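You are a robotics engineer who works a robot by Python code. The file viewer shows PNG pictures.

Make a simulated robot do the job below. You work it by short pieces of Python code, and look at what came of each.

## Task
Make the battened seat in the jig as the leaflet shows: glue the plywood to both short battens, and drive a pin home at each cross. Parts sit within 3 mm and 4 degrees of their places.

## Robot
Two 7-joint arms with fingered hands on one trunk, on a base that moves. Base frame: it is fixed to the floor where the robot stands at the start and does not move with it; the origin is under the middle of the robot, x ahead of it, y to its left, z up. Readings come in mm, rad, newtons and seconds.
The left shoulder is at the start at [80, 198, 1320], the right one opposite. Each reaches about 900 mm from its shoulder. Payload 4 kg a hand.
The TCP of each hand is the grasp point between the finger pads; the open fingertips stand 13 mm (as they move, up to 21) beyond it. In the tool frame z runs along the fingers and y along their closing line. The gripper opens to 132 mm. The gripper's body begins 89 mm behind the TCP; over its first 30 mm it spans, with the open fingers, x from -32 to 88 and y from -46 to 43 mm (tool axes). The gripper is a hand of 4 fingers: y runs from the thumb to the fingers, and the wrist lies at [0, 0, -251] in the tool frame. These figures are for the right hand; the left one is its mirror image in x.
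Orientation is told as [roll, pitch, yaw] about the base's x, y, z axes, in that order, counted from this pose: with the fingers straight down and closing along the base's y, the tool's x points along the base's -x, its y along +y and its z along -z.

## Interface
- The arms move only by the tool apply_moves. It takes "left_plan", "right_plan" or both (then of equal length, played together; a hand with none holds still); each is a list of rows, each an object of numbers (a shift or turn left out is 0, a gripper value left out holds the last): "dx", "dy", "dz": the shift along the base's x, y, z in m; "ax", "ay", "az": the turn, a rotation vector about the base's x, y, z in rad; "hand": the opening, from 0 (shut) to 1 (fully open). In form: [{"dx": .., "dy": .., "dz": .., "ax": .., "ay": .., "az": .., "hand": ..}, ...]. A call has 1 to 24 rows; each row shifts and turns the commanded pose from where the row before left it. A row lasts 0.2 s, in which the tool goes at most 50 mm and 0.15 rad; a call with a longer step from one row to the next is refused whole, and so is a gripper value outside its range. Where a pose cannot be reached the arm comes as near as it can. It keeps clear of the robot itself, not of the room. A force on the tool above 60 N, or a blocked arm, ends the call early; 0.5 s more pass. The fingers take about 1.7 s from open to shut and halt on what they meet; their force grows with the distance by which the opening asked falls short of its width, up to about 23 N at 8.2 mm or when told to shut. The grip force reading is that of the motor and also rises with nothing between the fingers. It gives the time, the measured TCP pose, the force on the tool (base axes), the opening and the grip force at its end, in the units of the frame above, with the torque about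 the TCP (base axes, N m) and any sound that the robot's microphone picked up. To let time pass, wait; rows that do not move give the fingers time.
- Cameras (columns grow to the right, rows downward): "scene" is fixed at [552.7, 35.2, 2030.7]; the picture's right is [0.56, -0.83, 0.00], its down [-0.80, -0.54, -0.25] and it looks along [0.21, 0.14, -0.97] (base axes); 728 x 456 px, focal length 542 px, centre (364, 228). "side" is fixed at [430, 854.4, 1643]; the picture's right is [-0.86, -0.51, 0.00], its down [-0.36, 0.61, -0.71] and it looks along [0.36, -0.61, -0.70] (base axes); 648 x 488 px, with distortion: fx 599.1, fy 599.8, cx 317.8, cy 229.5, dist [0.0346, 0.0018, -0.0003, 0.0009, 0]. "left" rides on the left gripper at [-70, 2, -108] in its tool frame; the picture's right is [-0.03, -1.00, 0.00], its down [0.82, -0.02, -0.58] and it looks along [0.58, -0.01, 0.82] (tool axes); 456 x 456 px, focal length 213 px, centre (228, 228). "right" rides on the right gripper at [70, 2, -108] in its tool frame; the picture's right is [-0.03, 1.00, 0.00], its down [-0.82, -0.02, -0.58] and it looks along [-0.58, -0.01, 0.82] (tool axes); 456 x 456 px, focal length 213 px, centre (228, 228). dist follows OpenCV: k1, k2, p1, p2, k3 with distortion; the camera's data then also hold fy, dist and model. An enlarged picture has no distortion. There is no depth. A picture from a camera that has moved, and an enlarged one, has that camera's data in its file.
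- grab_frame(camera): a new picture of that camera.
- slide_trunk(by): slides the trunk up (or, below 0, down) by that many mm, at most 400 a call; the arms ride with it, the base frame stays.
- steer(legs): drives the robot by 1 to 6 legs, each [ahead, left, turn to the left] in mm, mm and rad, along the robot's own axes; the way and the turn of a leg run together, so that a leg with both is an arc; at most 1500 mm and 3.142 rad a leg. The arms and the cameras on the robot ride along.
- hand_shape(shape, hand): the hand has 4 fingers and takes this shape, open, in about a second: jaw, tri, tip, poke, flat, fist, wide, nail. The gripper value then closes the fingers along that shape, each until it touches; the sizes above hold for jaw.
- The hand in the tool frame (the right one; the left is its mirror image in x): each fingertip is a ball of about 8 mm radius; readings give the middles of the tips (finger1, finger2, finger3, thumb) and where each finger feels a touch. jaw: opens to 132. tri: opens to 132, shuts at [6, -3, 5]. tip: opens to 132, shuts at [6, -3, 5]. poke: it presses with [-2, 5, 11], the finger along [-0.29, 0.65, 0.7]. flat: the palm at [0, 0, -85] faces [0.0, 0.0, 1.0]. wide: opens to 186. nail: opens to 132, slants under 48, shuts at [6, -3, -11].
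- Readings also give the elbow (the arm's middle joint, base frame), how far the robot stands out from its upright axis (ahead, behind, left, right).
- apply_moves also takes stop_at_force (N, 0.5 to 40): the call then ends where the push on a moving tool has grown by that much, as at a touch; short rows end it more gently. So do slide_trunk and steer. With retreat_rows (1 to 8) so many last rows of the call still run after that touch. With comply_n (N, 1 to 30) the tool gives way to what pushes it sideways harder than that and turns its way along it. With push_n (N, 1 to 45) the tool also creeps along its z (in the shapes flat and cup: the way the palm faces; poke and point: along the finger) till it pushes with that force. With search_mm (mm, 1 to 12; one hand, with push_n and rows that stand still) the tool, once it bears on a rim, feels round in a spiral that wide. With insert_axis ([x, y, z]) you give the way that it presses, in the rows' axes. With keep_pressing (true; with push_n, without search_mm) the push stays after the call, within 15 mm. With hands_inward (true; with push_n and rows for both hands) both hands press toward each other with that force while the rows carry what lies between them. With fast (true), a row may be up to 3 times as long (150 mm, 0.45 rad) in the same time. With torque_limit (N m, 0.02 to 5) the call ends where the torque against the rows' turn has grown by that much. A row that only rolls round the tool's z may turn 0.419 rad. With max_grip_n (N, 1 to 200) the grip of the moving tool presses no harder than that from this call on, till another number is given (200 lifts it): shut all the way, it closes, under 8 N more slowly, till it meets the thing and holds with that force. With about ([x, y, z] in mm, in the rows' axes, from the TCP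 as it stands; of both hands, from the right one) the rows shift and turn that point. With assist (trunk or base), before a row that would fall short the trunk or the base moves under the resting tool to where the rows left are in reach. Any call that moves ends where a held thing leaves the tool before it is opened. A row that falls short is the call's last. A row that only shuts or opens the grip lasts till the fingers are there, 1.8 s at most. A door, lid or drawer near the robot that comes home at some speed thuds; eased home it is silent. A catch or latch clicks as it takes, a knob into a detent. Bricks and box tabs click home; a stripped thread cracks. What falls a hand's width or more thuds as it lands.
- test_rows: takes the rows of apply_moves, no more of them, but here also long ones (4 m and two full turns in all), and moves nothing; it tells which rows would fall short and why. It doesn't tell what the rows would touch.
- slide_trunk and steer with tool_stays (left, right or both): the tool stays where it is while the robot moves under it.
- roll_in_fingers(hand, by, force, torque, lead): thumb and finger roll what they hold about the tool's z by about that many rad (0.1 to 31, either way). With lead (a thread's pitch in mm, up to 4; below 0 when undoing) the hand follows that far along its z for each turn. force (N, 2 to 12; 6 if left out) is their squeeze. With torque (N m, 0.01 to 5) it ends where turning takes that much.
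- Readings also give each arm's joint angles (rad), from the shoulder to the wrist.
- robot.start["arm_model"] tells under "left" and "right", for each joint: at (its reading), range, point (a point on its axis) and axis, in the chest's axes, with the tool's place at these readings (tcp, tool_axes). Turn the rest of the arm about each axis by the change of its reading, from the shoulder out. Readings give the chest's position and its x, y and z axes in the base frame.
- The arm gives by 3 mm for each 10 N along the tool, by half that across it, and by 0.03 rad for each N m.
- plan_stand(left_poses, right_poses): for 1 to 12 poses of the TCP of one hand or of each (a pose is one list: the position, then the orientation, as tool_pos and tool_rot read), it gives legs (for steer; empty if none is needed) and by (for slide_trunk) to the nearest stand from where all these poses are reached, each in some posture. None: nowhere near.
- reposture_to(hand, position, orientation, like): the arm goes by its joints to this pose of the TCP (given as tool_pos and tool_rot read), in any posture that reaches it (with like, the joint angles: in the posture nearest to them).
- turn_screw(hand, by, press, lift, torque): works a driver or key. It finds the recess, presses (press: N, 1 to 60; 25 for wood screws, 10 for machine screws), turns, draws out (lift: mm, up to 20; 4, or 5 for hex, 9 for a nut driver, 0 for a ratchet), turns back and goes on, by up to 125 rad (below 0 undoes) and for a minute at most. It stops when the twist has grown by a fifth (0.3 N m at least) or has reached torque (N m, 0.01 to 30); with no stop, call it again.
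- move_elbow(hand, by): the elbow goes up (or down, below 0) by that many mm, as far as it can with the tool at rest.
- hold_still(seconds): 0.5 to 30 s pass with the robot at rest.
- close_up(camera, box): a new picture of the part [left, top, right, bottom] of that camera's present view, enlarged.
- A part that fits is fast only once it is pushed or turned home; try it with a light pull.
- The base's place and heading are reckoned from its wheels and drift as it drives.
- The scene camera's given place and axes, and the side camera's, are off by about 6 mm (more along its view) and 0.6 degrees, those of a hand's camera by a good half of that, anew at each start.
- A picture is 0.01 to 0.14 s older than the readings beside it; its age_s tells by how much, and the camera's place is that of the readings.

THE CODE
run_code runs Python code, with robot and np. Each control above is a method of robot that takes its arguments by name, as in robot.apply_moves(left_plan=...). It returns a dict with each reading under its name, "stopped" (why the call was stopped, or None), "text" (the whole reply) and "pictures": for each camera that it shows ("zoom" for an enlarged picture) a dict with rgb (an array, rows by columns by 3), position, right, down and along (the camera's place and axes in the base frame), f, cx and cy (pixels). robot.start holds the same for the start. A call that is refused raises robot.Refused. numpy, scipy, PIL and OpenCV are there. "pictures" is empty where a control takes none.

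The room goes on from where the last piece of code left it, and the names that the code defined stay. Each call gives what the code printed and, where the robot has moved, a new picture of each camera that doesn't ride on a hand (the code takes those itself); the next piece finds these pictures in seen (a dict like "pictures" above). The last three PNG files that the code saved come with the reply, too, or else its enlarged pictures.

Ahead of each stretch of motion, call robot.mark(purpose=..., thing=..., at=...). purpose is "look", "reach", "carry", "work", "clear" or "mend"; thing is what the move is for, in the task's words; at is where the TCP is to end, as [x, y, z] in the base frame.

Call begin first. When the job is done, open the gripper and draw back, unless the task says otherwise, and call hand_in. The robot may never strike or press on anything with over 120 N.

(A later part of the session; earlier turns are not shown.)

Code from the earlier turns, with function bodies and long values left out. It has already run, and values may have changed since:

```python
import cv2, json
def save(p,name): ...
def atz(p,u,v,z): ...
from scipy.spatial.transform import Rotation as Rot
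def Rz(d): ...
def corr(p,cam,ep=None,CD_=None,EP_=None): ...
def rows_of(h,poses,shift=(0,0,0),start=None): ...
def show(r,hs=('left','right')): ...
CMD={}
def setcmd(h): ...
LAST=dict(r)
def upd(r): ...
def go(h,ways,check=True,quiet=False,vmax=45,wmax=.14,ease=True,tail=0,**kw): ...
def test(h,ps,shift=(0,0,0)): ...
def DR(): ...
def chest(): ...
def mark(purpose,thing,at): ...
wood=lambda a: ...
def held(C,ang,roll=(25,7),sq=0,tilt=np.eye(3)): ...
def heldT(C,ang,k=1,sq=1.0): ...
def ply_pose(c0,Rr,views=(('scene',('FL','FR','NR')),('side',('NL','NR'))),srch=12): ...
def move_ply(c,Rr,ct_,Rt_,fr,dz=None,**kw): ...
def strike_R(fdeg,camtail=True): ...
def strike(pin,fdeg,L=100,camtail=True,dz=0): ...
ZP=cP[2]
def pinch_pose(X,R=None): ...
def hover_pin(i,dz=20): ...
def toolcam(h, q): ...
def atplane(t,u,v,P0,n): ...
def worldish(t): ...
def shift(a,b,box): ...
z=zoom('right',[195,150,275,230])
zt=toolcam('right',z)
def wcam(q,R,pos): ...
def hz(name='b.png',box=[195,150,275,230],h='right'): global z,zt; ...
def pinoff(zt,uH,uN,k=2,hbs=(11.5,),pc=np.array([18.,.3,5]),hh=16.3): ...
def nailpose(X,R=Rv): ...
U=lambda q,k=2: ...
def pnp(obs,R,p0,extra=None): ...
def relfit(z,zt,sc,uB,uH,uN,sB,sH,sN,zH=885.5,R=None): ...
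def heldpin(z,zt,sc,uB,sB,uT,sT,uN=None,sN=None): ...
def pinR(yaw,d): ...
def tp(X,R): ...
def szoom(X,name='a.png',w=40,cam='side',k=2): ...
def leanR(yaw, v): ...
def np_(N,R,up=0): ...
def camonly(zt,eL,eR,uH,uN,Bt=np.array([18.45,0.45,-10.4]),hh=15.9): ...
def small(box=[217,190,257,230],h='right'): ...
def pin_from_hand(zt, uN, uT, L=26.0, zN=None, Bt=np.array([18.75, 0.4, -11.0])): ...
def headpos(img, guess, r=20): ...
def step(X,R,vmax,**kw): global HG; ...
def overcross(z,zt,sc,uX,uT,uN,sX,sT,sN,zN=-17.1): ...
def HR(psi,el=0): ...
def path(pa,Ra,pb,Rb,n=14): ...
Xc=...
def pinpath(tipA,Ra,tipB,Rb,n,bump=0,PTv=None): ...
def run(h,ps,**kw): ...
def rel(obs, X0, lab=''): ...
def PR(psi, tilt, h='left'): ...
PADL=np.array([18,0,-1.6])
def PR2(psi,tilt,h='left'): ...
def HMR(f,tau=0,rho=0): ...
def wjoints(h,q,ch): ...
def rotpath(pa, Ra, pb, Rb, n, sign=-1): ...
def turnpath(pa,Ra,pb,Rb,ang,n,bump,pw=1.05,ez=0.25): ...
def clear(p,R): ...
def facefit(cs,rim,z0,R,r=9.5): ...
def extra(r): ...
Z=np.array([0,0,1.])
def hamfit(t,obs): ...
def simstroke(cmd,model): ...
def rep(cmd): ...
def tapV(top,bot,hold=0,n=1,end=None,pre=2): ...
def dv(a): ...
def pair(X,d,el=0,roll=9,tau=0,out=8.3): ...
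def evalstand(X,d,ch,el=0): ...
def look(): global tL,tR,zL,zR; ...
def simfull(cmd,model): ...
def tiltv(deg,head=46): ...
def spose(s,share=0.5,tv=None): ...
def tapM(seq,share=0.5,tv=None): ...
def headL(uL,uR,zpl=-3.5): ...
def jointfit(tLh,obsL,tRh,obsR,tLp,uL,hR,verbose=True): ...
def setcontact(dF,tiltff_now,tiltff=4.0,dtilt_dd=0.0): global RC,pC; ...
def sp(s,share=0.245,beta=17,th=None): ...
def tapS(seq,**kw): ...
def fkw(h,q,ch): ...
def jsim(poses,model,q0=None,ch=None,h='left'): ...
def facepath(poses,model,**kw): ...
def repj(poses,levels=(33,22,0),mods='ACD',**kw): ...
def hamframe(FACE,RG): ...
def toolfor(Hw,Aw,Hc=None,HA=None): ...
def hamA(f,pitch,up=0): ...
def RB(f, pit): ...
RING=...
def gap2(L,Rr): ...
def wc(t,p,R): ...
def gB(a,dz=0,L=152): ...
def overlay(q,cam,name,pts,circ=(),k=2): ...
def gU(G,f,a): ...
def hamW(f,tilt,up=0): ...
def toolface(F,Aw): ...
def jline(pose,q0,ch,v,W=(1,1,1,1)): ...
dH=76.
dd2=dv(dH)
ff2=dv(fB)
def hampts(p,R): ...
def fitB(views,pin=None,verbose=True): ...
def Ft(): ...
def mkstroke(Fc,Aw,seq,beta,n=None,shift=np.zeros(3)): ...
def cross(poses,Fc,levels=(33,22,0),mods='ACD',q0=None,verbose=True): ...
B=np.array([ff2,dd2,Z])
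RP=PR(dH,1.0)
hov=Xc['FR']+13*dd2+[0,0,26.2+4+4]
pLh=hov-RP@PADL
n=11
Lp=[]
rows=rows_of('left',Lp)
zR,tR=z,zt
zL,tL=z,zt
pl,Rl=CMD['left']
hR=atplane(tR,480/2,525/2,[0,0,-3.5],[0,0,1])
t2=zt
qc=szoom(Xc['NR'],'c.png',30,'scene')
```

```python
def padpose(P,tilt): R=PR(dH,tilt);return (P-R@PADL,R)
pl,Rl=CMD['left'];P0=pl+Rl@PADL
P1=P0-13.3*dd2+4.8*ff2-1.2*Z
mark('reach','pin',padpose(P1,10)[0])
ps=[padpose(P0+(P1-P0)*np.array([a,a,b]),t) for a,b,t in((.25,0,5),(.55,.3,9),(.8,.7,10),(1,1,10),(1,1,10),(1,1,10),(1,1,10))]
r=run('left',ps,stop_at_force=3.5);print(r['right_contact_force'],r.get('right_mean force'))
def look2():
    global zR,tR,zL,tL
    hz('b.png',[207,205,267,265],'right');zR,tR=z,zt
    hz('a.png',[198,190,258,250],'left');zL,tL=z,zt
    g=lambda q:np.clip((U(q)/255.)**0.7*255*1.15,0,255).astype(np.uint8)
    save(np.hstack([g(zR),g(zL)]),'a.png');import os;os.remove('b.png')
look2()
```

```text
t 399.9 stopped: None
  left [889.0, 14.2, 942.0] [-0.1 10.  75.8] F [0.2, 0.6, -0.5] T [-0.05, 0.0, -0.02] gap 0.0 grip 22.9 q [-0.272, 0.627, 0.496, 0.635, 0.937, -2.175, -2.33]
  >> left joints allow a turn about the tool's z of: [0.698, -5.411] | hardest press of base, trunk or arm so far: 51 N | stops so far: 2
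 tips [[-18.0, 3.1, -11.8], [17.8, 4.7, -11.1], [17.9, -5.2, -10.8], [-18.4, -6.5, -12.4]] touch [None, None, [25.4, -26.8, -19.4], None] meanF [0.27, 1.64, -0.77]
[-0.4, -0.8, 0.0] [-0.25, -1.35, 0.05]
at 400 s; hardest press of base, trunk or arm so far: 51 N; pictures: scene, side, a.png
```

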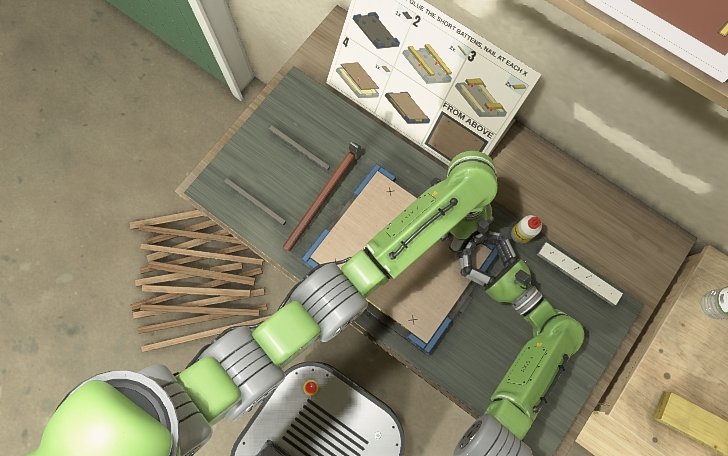

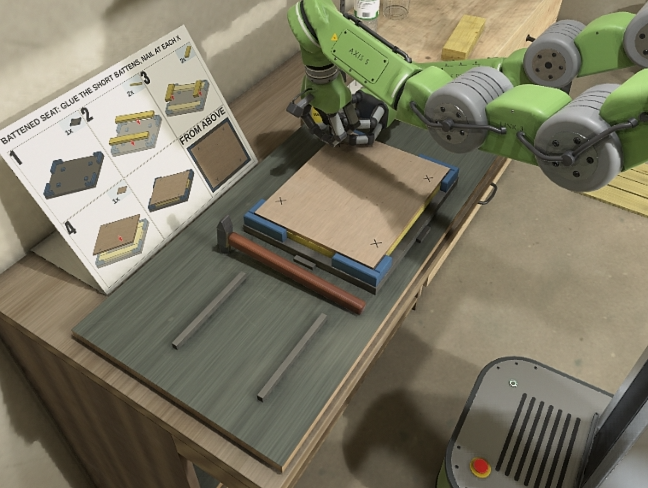

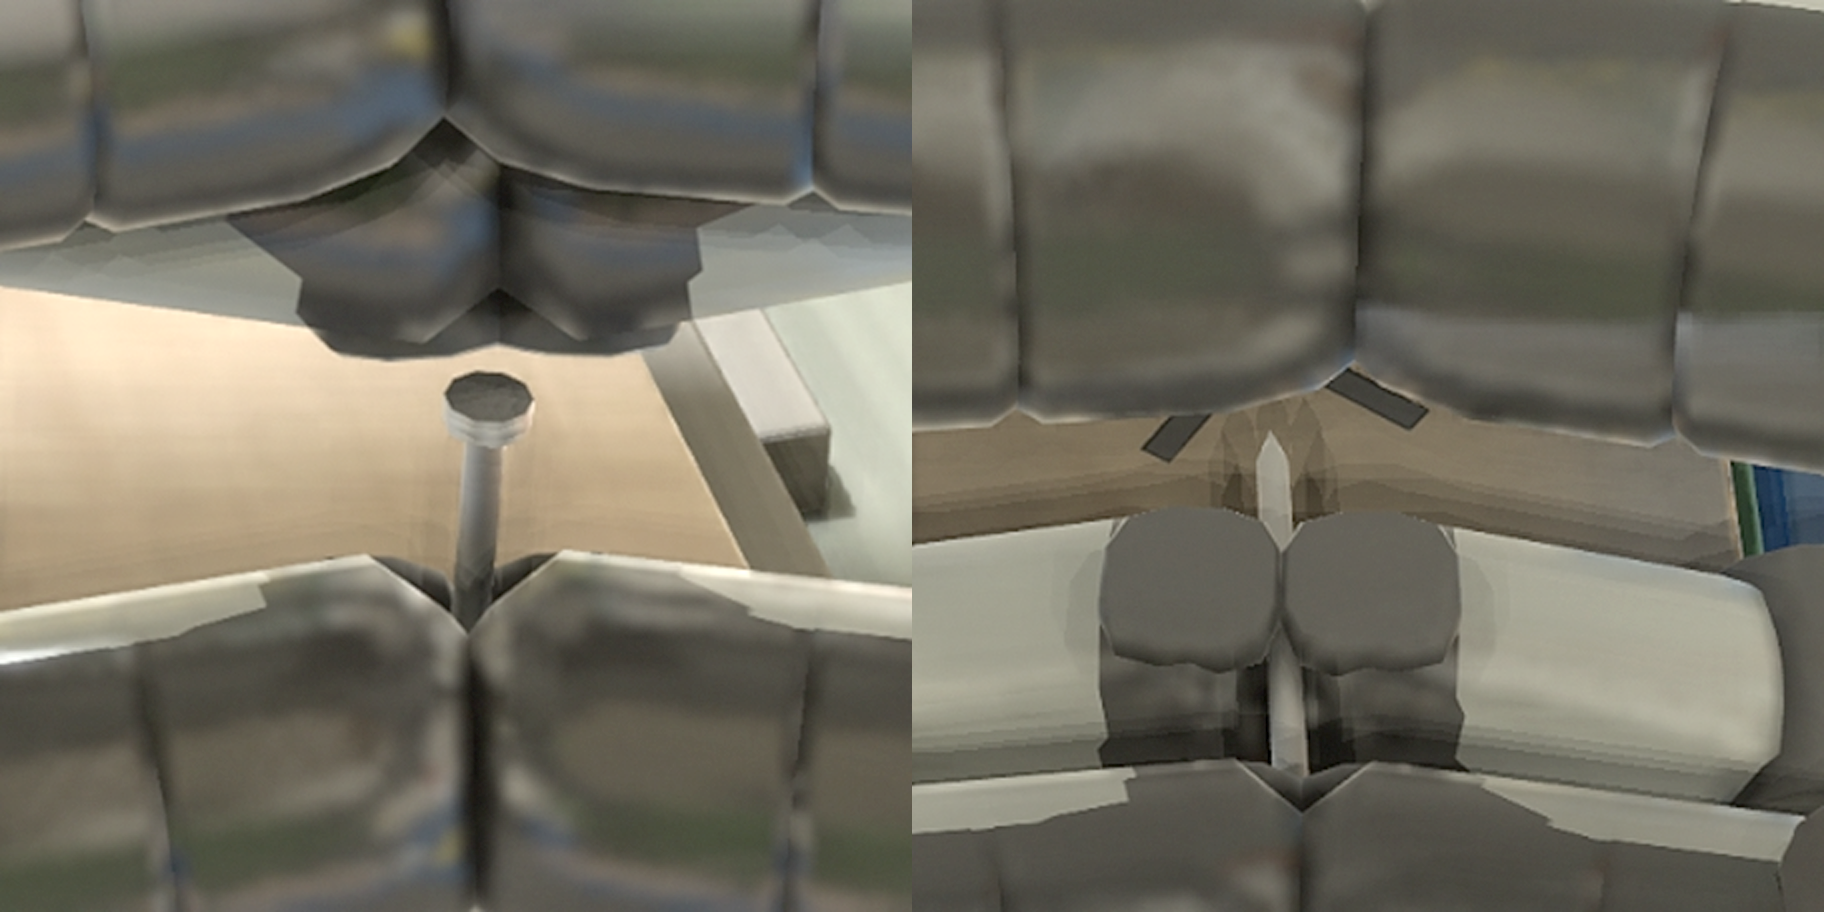

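```python
import inspect, linecache
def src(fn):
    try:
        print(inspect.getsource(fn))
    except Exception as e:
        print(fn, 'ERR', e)
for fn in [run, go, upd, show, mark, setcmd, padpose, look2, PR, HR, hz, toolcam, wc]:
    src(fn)
print(CMD)
print(P1, PADL)
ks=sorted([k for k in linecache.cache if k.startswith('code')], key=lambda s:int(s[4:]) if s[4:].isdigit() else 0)
print(ks[-5:])
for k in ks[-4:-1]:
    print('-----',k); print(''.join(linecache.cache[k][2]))
```

```text
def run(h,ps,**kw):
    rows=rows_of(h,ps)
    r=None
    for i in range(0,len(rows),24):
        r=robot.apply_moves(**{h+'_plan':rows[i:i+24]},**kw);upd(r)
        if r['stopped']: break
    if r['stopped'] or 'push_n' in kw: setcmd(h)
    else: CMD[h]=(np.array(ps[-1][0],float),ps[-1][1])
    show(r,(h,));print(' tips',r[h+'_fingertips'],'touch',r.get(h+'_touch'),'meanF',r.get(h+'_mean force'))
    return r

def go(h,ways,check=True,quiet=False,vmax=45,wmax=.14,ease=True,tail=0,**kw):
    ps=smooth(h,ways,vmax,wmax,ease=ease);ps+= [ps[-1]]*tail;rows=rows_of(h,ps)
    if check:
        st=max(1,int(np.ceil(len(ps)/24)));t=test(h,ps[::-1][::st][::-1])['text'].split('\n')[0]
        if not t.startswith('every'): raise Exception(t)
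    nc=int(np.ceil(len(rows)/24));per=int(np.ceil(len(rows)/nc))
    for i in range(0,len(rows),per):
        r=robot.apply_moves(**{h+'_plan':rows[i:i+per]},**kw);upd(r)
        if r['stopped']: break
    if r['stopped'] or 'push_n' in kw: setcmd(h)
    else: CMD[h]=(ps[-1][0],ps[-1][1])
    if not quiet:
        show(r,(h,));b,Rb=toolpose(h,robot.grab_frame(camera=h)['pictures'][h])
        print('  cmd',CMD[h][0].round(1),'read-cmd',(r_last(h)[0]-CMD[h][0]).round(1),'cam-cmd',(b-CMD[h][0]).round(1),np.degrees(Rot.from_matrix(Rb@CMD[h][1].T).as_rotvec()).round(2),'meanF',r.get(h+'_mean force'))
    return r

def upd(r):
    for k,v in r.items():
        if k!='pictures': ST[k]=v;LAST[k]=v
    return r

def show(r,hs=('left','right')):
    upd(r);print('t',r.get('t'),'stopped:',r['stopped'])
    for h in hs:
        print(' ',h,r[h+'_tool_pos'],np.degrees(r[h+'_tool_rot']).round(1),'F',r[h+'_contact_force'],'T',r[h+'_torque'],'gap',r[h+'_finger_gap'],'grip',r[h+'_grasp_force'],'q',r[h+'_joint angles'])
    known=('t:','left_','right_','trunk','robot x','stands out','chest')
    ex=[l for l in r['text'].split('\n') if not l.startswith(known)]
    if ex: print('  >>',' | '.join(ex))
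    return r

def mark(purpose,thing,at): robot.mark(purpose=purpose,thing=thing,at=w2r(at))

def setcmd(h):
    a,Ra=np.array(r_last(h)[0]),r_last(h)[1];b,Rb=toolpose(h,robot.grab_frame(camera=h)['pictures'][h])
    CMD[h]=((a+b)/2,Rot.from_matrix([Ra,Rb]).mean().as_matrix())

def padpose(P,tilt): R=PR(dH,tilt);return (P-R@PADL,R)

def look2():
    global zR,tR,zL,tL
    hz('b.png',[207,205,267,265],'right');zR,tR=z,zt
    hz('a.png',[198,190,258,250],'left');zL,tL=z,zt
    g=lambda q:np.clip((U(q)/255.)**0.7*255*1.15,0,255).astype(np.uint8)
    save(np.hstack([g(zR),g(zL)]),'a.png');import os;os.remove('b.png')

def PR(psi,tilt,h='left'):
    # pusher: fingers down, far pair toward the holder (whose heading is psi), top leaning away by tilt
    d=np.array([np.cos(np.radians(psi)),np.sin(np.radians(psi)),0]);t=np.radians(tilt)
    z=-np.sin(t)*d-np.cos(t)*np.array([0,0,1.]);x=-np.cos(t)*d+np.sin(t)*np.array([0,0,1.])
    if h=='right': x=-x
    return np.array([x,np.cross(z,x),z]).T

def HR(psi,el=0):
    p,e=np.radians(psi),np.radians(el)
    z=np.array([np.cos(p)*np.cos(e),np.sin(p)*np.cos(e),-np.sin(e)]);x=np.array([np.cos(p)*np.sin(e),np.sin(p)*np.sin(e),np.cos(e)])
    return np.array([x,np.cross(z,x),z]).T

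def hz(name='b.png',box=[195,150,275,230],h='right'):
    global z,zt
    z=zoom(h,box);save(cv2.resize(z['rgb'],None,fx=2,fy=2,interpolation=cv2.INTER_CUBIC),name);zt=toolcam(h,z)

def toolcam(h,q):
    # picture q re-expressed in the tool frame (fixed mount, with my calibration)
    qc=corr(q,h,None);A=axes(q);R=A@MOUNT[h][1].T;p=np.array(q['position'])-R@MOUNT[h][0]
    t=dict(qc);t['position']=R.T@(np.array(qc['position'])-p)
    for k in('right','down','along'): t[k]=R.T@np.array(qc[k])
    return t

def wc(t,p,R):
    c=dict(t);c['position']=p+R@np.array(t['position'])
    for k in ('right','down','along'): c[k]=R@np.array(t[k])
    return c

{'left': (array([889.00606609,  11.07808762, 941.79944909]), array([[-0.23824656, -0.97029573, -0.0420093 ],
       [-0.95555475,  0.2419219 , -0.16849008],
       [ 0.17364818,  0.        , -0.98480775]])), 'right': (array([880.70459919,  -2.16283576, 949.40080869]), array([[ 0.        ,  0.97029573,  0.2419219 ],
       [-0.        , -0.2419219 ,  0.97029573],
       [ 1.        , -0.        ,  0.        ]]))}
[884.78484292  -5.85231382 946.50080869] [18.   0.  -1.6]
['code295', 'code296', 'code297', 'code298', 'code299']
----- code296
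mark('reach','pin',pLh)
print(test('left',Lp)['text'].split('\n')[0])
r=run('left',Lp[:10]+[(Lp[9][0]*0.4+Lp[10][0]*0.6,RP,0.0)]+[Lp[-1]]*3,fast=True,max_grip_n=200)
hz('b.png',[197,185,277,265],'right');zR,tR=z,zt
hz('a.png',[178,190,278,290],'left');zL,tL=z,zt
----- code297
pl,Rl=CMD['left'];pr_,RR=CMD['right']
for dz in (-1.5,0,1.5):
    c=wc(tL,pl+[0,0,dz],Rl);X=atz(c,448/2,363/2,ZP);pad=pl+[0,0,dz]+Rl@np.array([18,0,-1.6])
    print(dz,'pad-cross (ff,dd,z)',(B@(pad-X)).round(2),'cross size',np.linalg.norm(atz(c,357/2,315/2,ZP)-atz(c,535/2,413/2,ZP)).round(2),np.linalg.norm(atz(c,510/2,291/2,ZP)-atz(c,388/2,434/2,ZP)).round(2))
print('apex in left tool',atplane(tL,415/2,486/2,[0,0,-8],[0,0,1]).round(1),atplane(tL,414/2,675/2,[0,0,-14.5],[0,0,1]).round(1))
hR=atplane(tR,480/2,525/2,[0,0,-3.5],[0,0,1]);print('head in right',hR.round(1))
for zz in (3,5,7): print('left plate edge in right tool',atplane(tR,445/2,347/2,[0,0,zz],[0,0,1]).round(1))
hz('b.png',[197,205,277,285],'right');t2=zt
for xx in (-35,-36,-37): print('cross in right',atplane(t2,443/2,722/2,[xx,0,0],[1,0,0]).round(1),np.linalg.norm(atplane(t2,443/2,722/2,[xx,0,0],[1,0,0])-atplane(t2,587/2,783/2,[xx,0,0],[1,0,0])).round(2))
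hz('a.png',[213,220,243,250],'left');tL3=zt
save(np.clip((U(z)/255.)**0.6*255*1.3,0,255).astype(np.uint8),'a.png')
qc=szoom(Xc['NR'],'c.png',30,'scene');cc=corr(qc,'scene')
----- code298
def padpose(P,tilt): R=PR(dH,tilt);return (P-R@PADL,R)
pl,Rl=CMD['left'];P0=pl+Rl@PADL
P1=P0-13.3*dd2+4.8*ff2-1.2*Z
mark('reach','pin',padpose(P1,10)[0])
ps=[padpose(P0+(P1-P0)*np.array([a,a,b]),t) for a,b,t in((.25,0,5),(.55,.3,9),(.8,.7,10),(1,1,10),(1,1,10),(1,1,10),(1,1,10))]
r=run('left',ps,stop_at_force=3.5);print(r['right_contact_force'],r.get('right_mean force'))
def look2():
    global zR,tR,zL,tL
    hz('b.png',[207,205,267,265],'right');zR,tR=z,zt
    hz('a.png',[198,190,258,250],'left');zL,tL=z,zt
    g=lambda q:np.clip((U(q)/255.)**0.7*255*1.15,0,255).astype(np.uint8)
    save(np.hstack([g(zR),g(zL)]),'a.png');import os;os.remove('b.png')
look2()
at 400 s; hardest press of base, trunk or arm so far: 51 N; pictures: none, as the robot has not moved
```

```python
look2()
q=szoom(Xc['FR']+np.array([0,0,25]),'b.png',120,'side')
p=robot.grab_frame(camera='scene')['pictures']['scene'];save(cv2.resize(p['rgb'],None,fx=1.5,fy=1.5,interpolation=cv2.INTER_CUBIC),'c.png')
print(LAST['text'])
```

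```text
t: 399.9
left_tool_pos: [889.0, 14.2, 942.0]
left_tool_rot: [-0.002, 0.175, 1.323]
left_contact_force: [0.2, 0.6, -0.5]
left_mean force: [0.27, 1.64, -0.77]
left_torque: [-0.05, 0.0, -0.02]
left_finger_gap: 0.0
left_grasp_force: 22.9
left_shape: nail
left_fingertips: [[-18.0, 3.1, -11.8], [17.8, 4.7, -11.1], [17.9, -5.2, -10.8], [-18.4, -6.5, -12.4]]
left_touch: [-, -, [25.4, -26.8, -19.4], -]
left_joint angles: [-0.272, 0.627, 0.496, 0.635, 0.937, -2.175, -2.33]
left_elbow: [599.7, 134.6, 1168.8]
right_tool_pos: [884.5, -1.9, 950.1]
right_tool_rot: [2.413, 1.561, 0.594]
right_contact_force: [-0.4, -0.8, 0.0]
right_mean force: [-0.25, -1.35, 0.05]
right_torque: [0.01, 0.01, -0.02]
right_finger_gap: 0.0
right_grasp_force: 5.0
right_shape: nail
right_fingertips: [[18.0, 5.2, -10.3], [-18.3, 6.2, -10.5], [-18.5, -5.7, -11.0], [18.5, -6.2, -11.0]]
right_touch: [[15.0, 27.8, -7.0], [-18.0, -0.3, -4.1], [-19.2, 0.0, -4.1], -]
right_joint angles: [0.126, 0.38, 0.422, 0.379, 2.166, -1.752, 0.14]
right_elbow: [552.1, -213.8, 1099.4]
left joints allow a turn about the tool's z of: [0.698, -5.411]
trunk travel left (down, up): [-759.0, 81.0]
robot x, y, heading: [267.4, 9.7, 0.011]
stands out: [695.0, 275.0, 281.0, 315.0]
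chest position: [269.4, 8.4, 1345.1]
chest axes: [[1.0, 0.0064, -0.0033], [-0.0064, 1.0, 0.0005], [0.0033, -0.0005, 1.0]]
hardest press of base, trunk or arm so far: 51 N
stops so far: 2
at 400 s; hardest press of base, trunk or arm so far: 51 N; pictures: a.png, b.png, c.png
```

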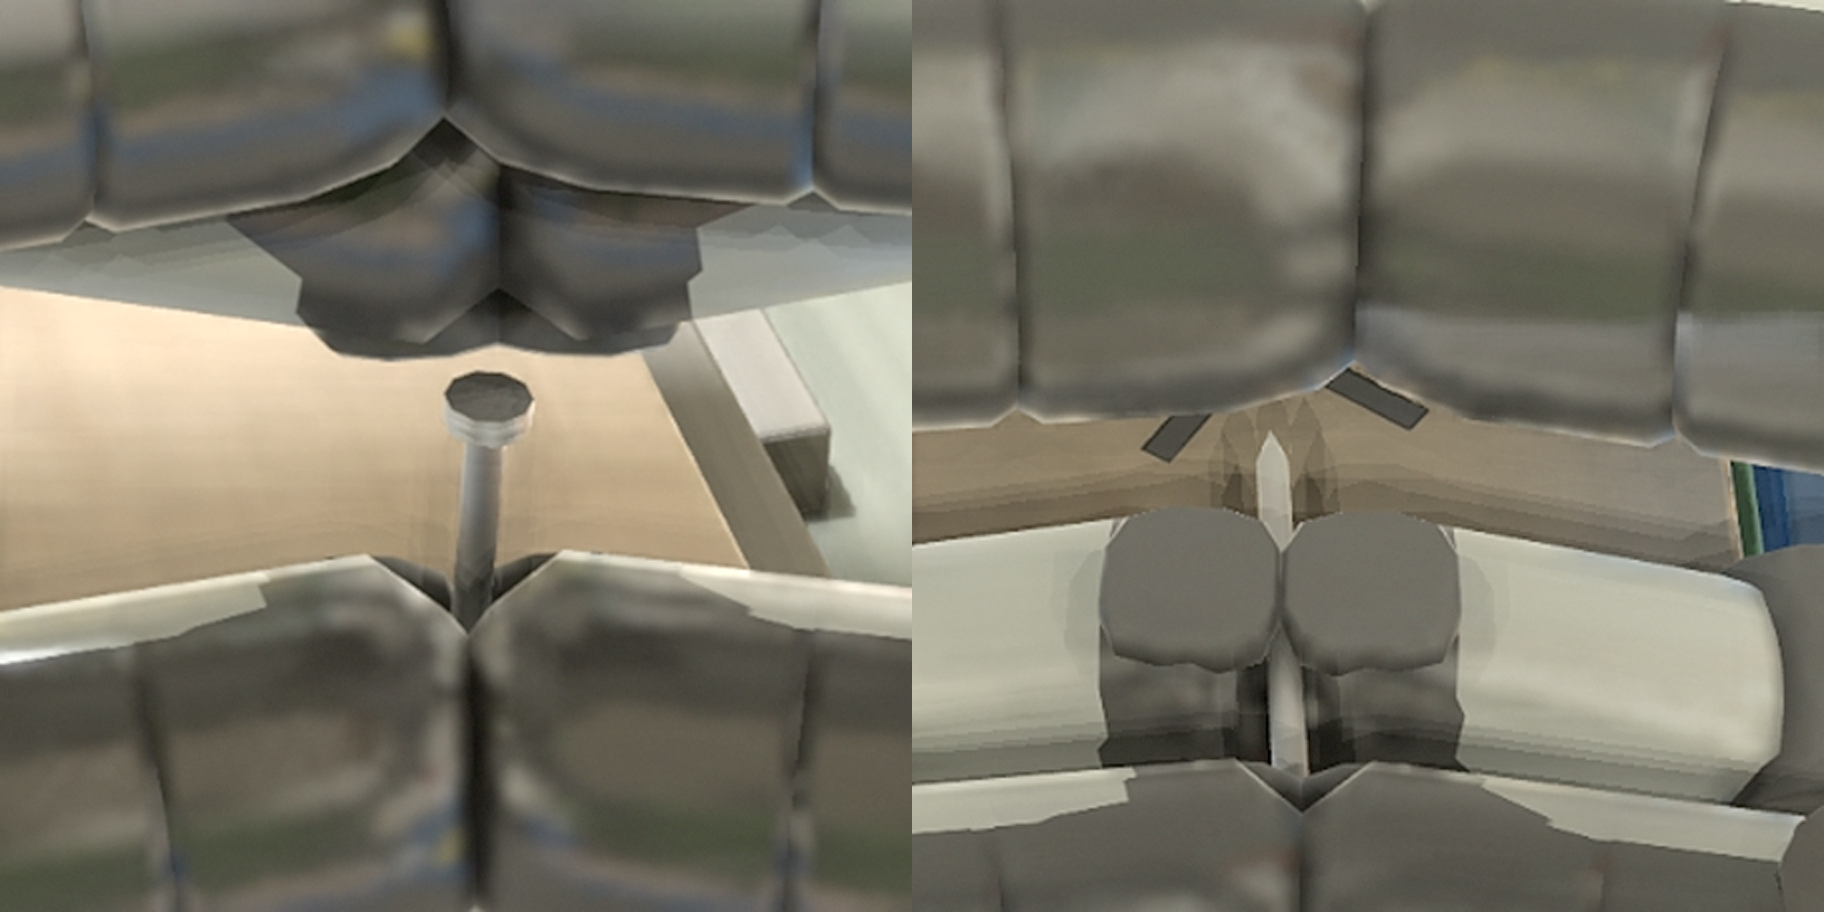

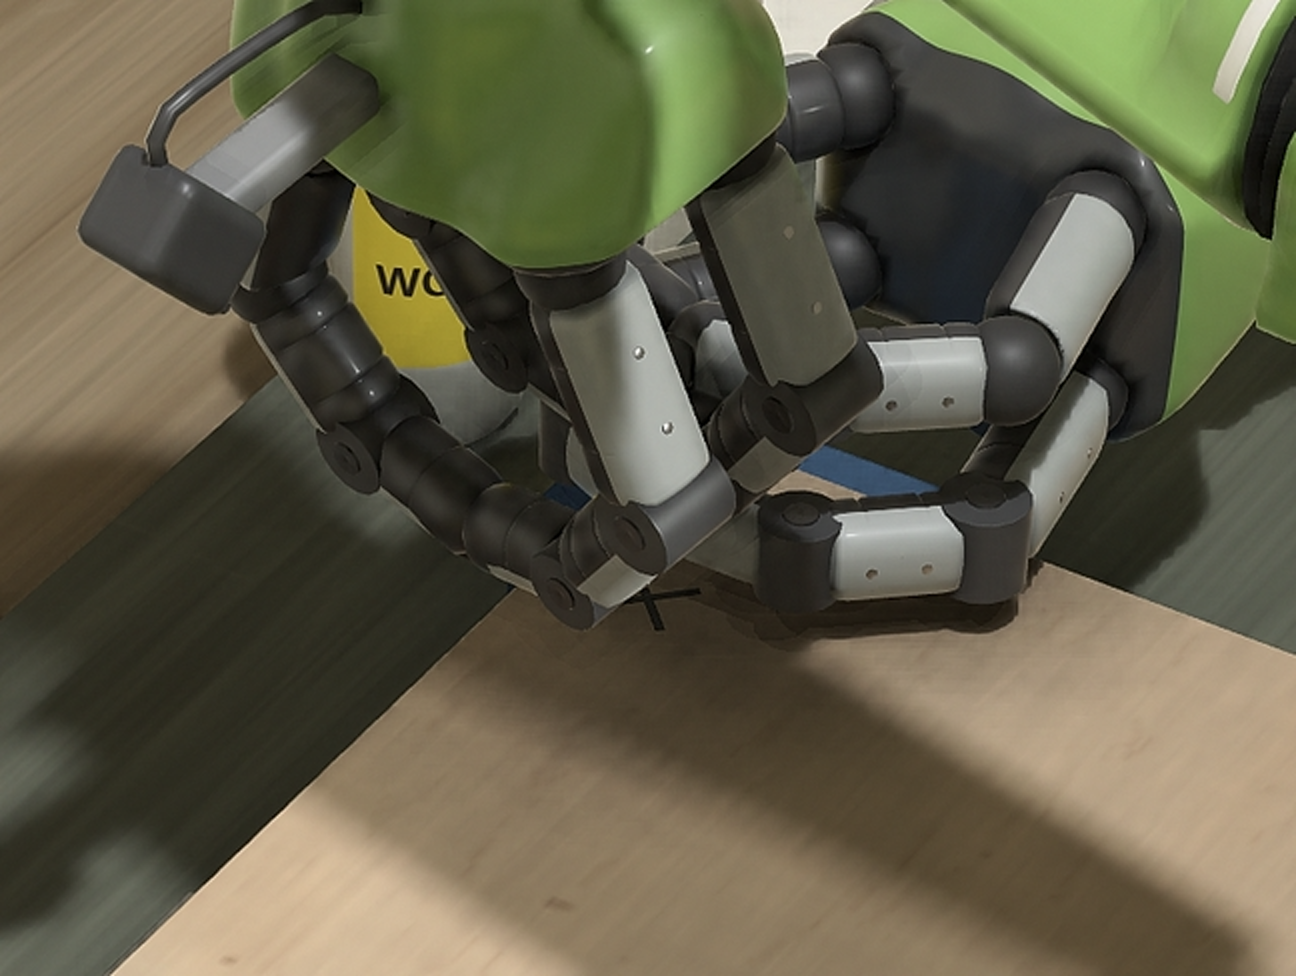

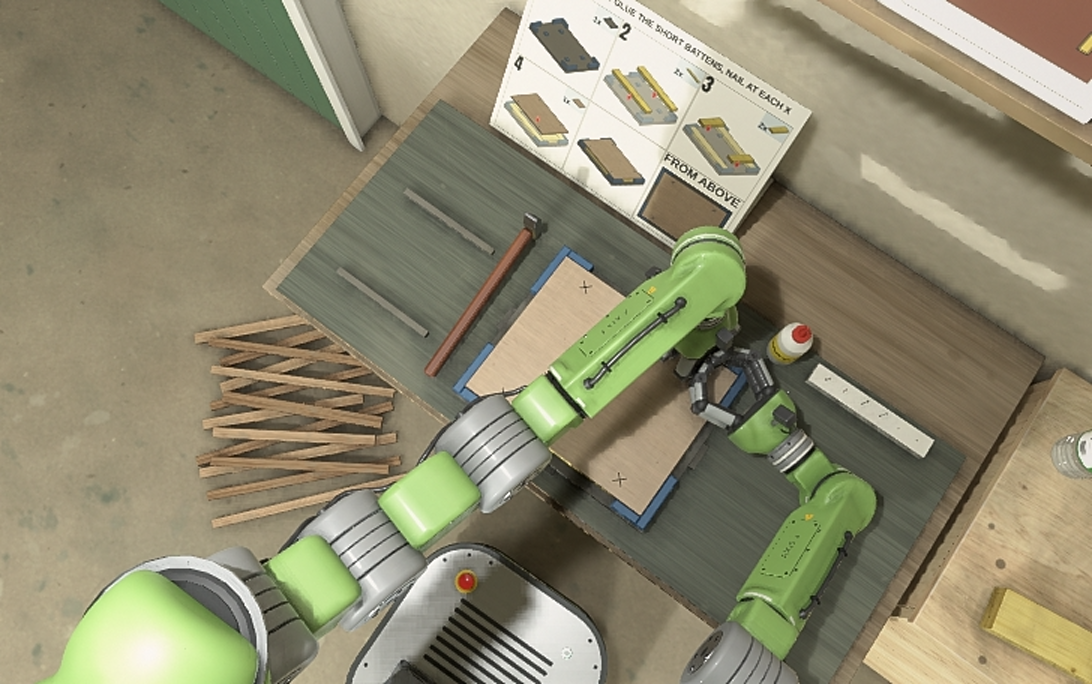

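```python
P2c=P1-7.5*Z-1.2*dd2
mark('work','pin',padpose(P2c,8)[0])
ps=[padpose(P1+(P2c-P1)*a,10-2*a) for a in (.3,.6,.85,1,1,1,1)]
r=run('left',ps,stop_at_force=9);print(r['right_contact_force'],r.get('right_mean force'),r['right_touch'])
look2()
```

```text
t 401.5 stopped: None
  left [890.4, 11.3, 938.6] [ 0.   8.3 75.7] F [0.1, 1.4, 4.9] T [-0.1, 0.03, -0.03] gap 0.0 grip 23.3 q [-0.288, 0.639, 0.478, 0.632, 0.899, -2.162, -2.332]
  >> left joints allow a turn about the tool's z of: [0.698, -5.411] | hardest press of base, trunk or arm so far: 51 N | stops so far: 2
 tips [[-18.0, 3.1, -11.8], [17.8, 4.7, -11.1], [17.9, -5.2, -10.8], [-18.4, -6.5, -12.4]] touch [None, [26.1, 31.6, -24.3], [26.0, -27.2, -23.3], None] meanF [-0.95, 2.43, 3.95]
[0.3, -1.5, -4.1] [0.84, -2.02, -4.18] [[15.1, 29.9, -8.5], [-17.6, 1.0, -5.0], [-20.1, 0.3, -3.7], [16.0, -28.2, -7.9]]
at 402 s; hardest press of base, trunk or arm so far: 51 N; pictures: scene, side, a.png
```

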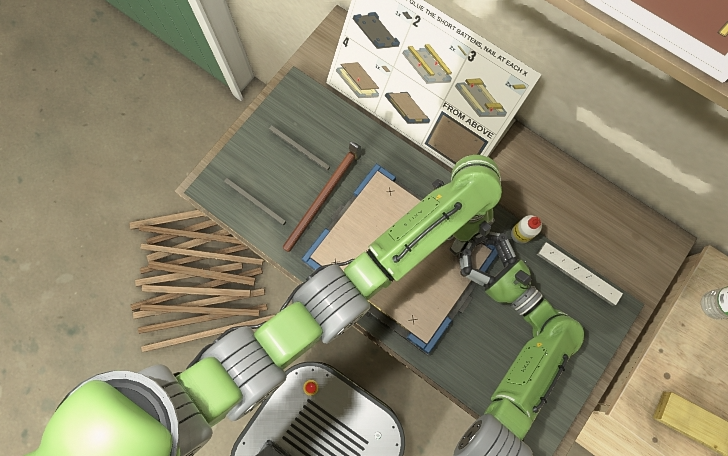

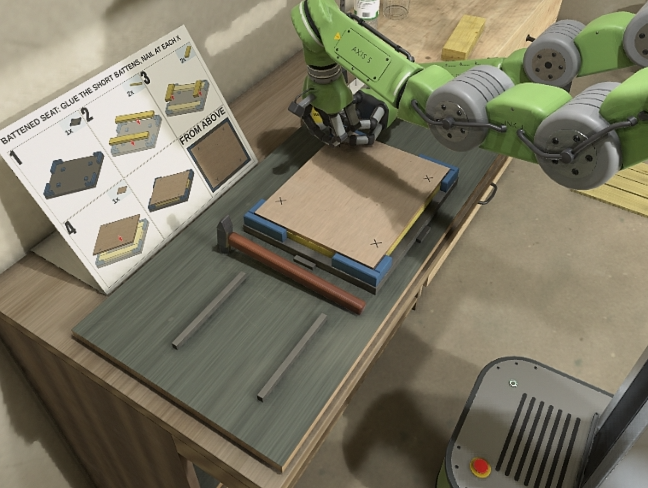

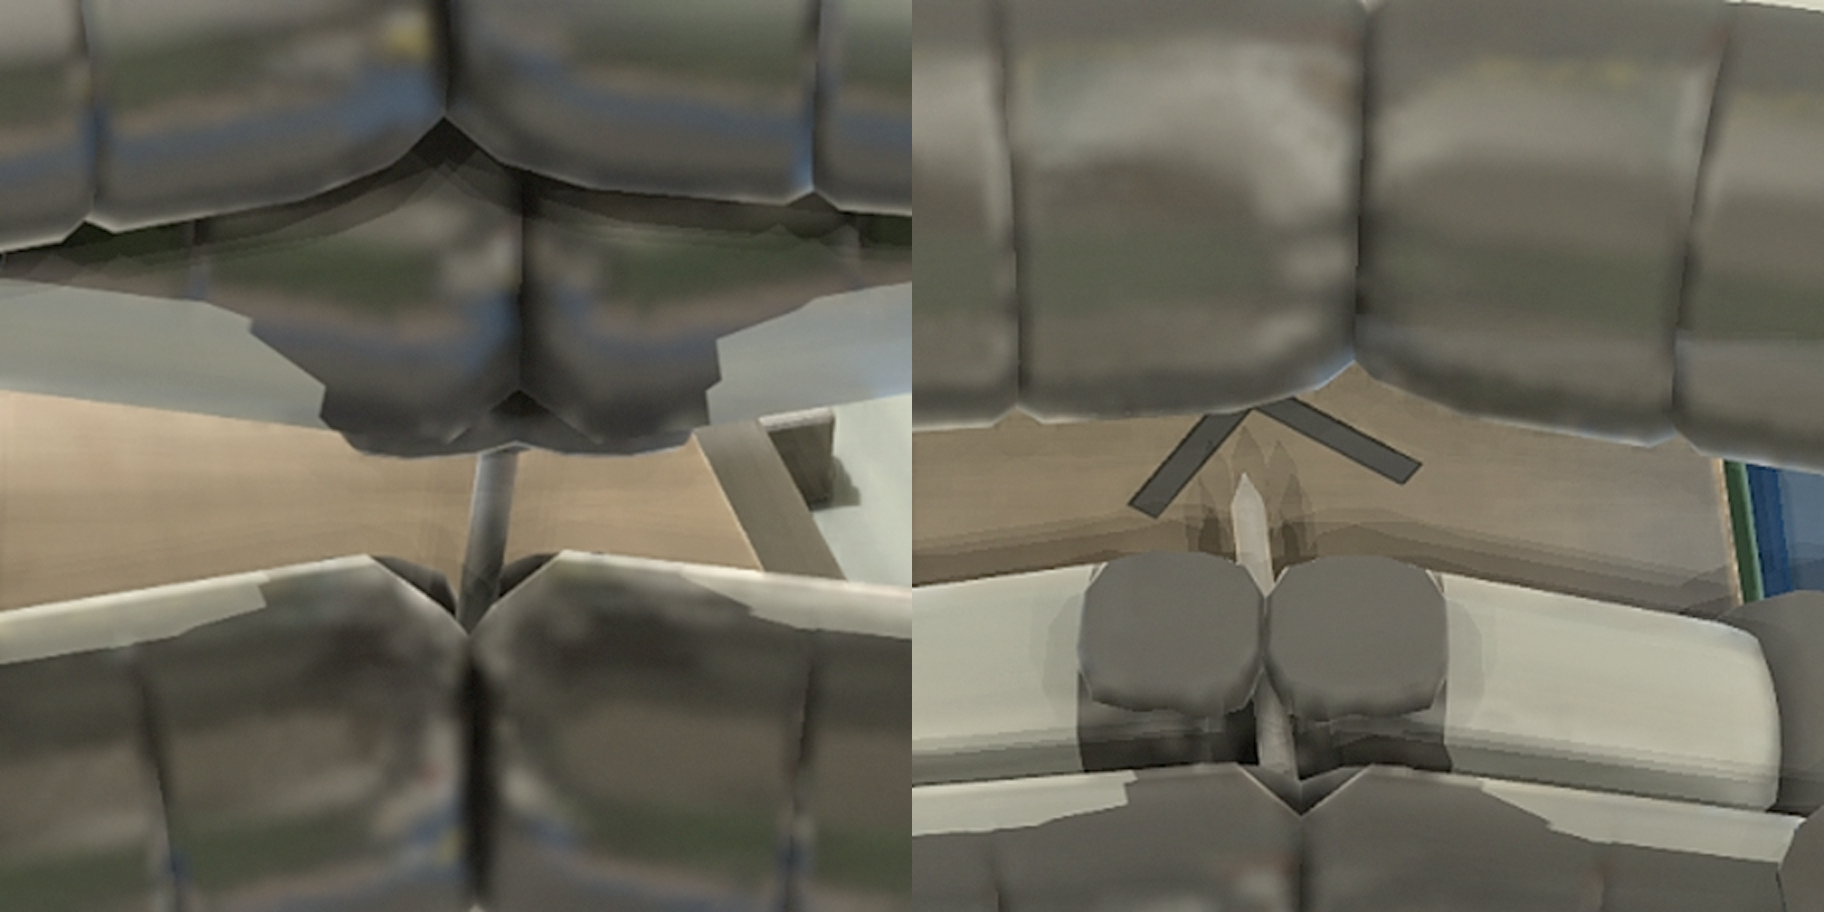

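```python
P3c=P2c-5.0*Z-1.8*ff2+0.5*dd2
mark('work','pin',padpose(P3c,9)[0])
ps=[padpose(P2c+(P3c-P2c)*a,8+a) for a in (.35,.7,1,1,1,1)]
r=run('left',ps,stop_at_force=9);print(r['right_contact_force'],r.get('right_mean force'),r['right_touch'],r['right_tool_pos'])
look2()
```

```text
t 402.9 stopped: None
  left [888.7, 12.9, 932.7] [-0.1  9.3 75.7] F [-0.5, -0.1, 4.9] T [-0.11, 0.03, 0.02] gap 0.0 grip 22.8 q [-0.279, 0.639, 0.44, 0.674, 0.92, -2.164, -2.335]
  >> left joints allow a turn about the tool's z of: [0.698, -5.411] | hardest press of base, trunk or arm so far: 51 N | stops so far: 2
 tips [[-18.0, 3.1, -11.8], [17.8, 4.7, -11.1], [17.9, -5.2, -10.8], [-18.4, -6.5, -12.4]] touch None meanF [-0.05, 0.41, 5.99]
[0.3, 0.2, -6.1] [0.21, -0.75, -6.02] [None, [-17.6, -0.4, -3.7], [-19.0, 0.1, -4.2], None] [884.7, -0.9, 949.2]
at 403 s; hardest press of base, trunk or arm so far: 51 N; pictures: scene, side, a.png
```

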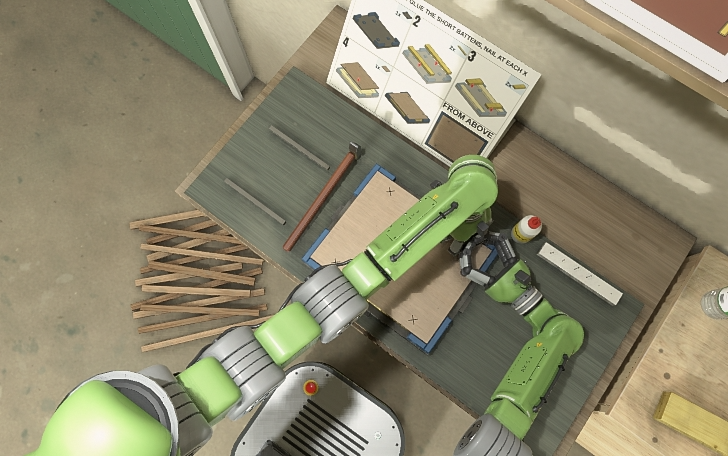

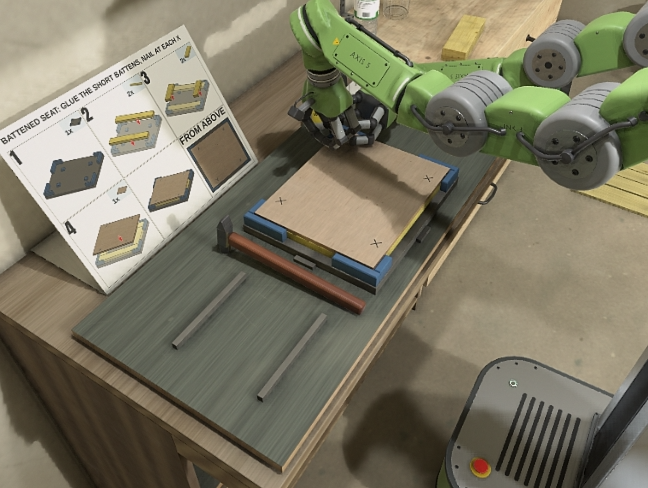

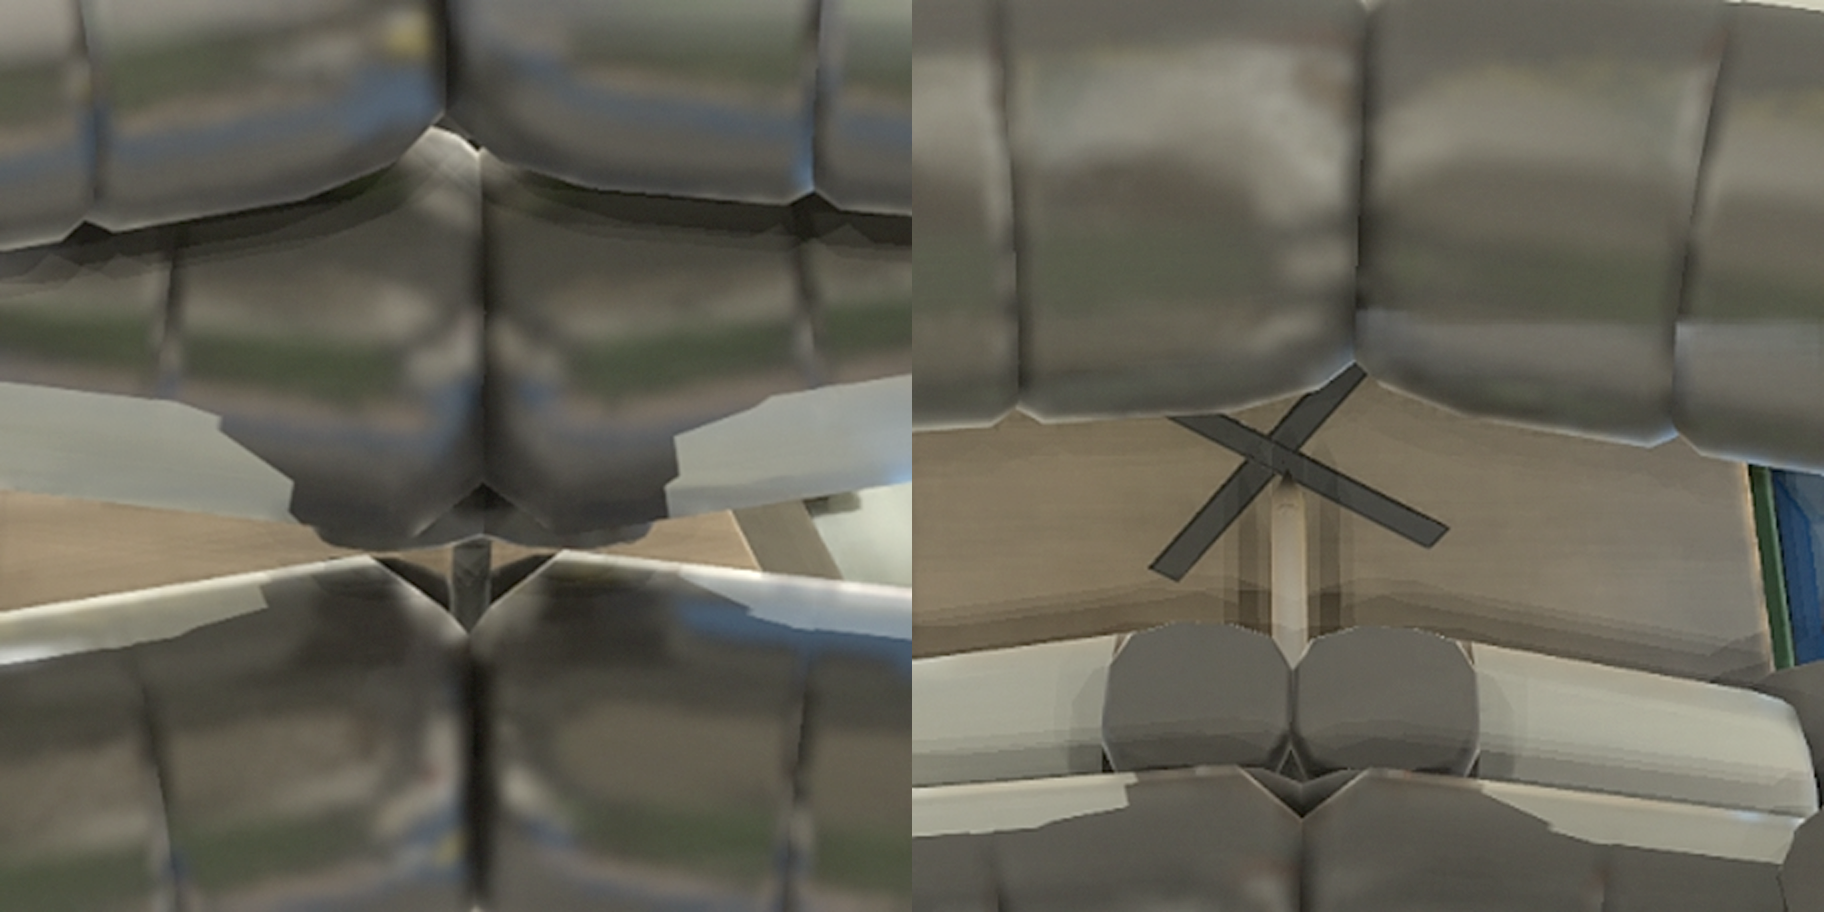

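```python
def headunder(u,v,tilt):
    t=np.radians(tilt);dn=np.array([-np.sin(t),0,np.cos(t)])
    tip=atplane(tL,(u-912)/2,v/2,[0,0,-1.6+26.2*dn[2]],[0,0,1]);return tip.round(2),(tip-26.2*dn).round(2)
print(headunder(1287,476,9.3))
print('cross',headunder(1278,449,9.3))
print('plate crotch L', atplane(tL,(1302-912)/2,817/2,[0,0,-14.5],[0,0,1]).round(1))
for zz in (-3.5,-5,-6,-7): print(zz,'plate edge in right tool',atplane(tR,400/2,549/2,[0,0,zz],[0,0,1]).round(1),atplane(tR,560/2,547/2,[0,0,zz],[0,0,1]).round(1),'crotch',atplane(tR,484/2,536/2,[0,0,zz],[0,0,1]).round(1))
print(CMD)
```

```text
(array([19.75,  1.56, 24.26]), array([23.99,  1.56, -1.6 ]))
cross (array([18.15,  2.03, 24.26]), array([22.38,  2.03, -1.6 ]))
plate crotch L [  9.8   0.6 -14.5]
-3.5 plate edge in right tool [-12.6  -1.9  -3.5] [-12.7   4.5  -3.5] crotch [-12.1   1.5  -3.5]
-5 plate edge in right tool [-11.4  -1.9  -5. ] [-11.5   4.4  -5. ] crotch [-10.9   1.4  -5. ]
-6 plate edge in right tool [-10.6  -1.9  -6. ] [-10.7   4.4  -6. ] crotch [-10.1   1.4  -6. ]
-7 plate edge in right tool [-9.8 -1.9 -7. ] [-9.9  4.3 -7. ] crotch [-9.3  1.3 -7. ]
{'left': (array([887.10939525,  10.91137424, 929.60468698]), array([[-0.23894344, -0.97029573, -0.03784492],
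       [-0.95834978,  0.2419219 , -0.15178769],
       [ 0.15643447,  0.        , -0.98768834]])), 'right': (array([880.70459919,  -2.16283576, 949.40080869]), array([[ 0.        ,  0.97029573,  0.2419219 ],
       [-0.        , -0.2419219 ,  0.97029573],
       [ 1.        , -0.        ,  0.        ]]))}
at 403 s; hardest press of base, trunk or arm so far: 51 N; pictures: none, as the robot has not moved
```

```python
Pc=P3c.copy();tc=9.
def pstep(dz,dff=0,ddd=0,tilt=None,stop=16,n=3):
    global Pc,tc
    tilt=tc if tilt is None else tilt
    Pn=Pc-dz*Z+dff*ff2+ddd*dd2
    mark('work','pin',padpose(Pn,tilt)[0])
    ps=[padpose(Pc+(Pn-Pc)*a,tc+(tilt-tc)*a) for a in list(np.arange(1,n+1)/n)+[1,1,1]]
    r=run('left',ps,stop_at_force=stop)
    if r['stopped']:
        Pc=CMD['left'][0]+CMD['left'][1]@PADL
    else: Pc=Pn
    tc=tilt
    print('L mean (ff,dd,z)',(B@np.array(r['left_mean force'])).round(1) if r.get('left_mean force') else None,'R mean',(B@np.array(r['right_mean force'])).round(1) if r.get('right_mean force') else None,r['right_touch'],r['right_tool_pos'])
    look2()
    return r
r=pstep(6.5,-1.9,0,6.5)
```

```text
t 404.4 stopped: None
  left [888.4, 12.9, 932.7] [-0.6  7.1 75.5] F [-0.7, 1.3, 13.9] T [-0.26, 0.07, -0.02] gap 0.0 grip 23.6 q [-0.297, 0.63, 0.442, 0.688, 0.878, -2.161, -2.33]
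  >> left joints allow a turn about the tool's z of: [0.698, -5.411] | hardest press of base, trunk or arm so far: 51 N | stops so far: 2
 tips [[-18.0, 3.1, -11.8], [18.3, 4.9, -12.7], [18.2, -5.2, -12.2], [-18.4, -6.5, -12.4]] touch None meanF [-1.12, 1.39, 13.89]
L mean (ff,dd,z) [-1.4  1.1 13.9] R mean [ 1.4 -0.5 -6.1] [None, [-17.8, 0.9, -4.6], [-18.8, 0.5, -4.4], None] [884.3, -1.0, 949.4]
at 404 s; hardest press of base, trunk or arm so far: 51 N; pictures: scene, side, a.png
```

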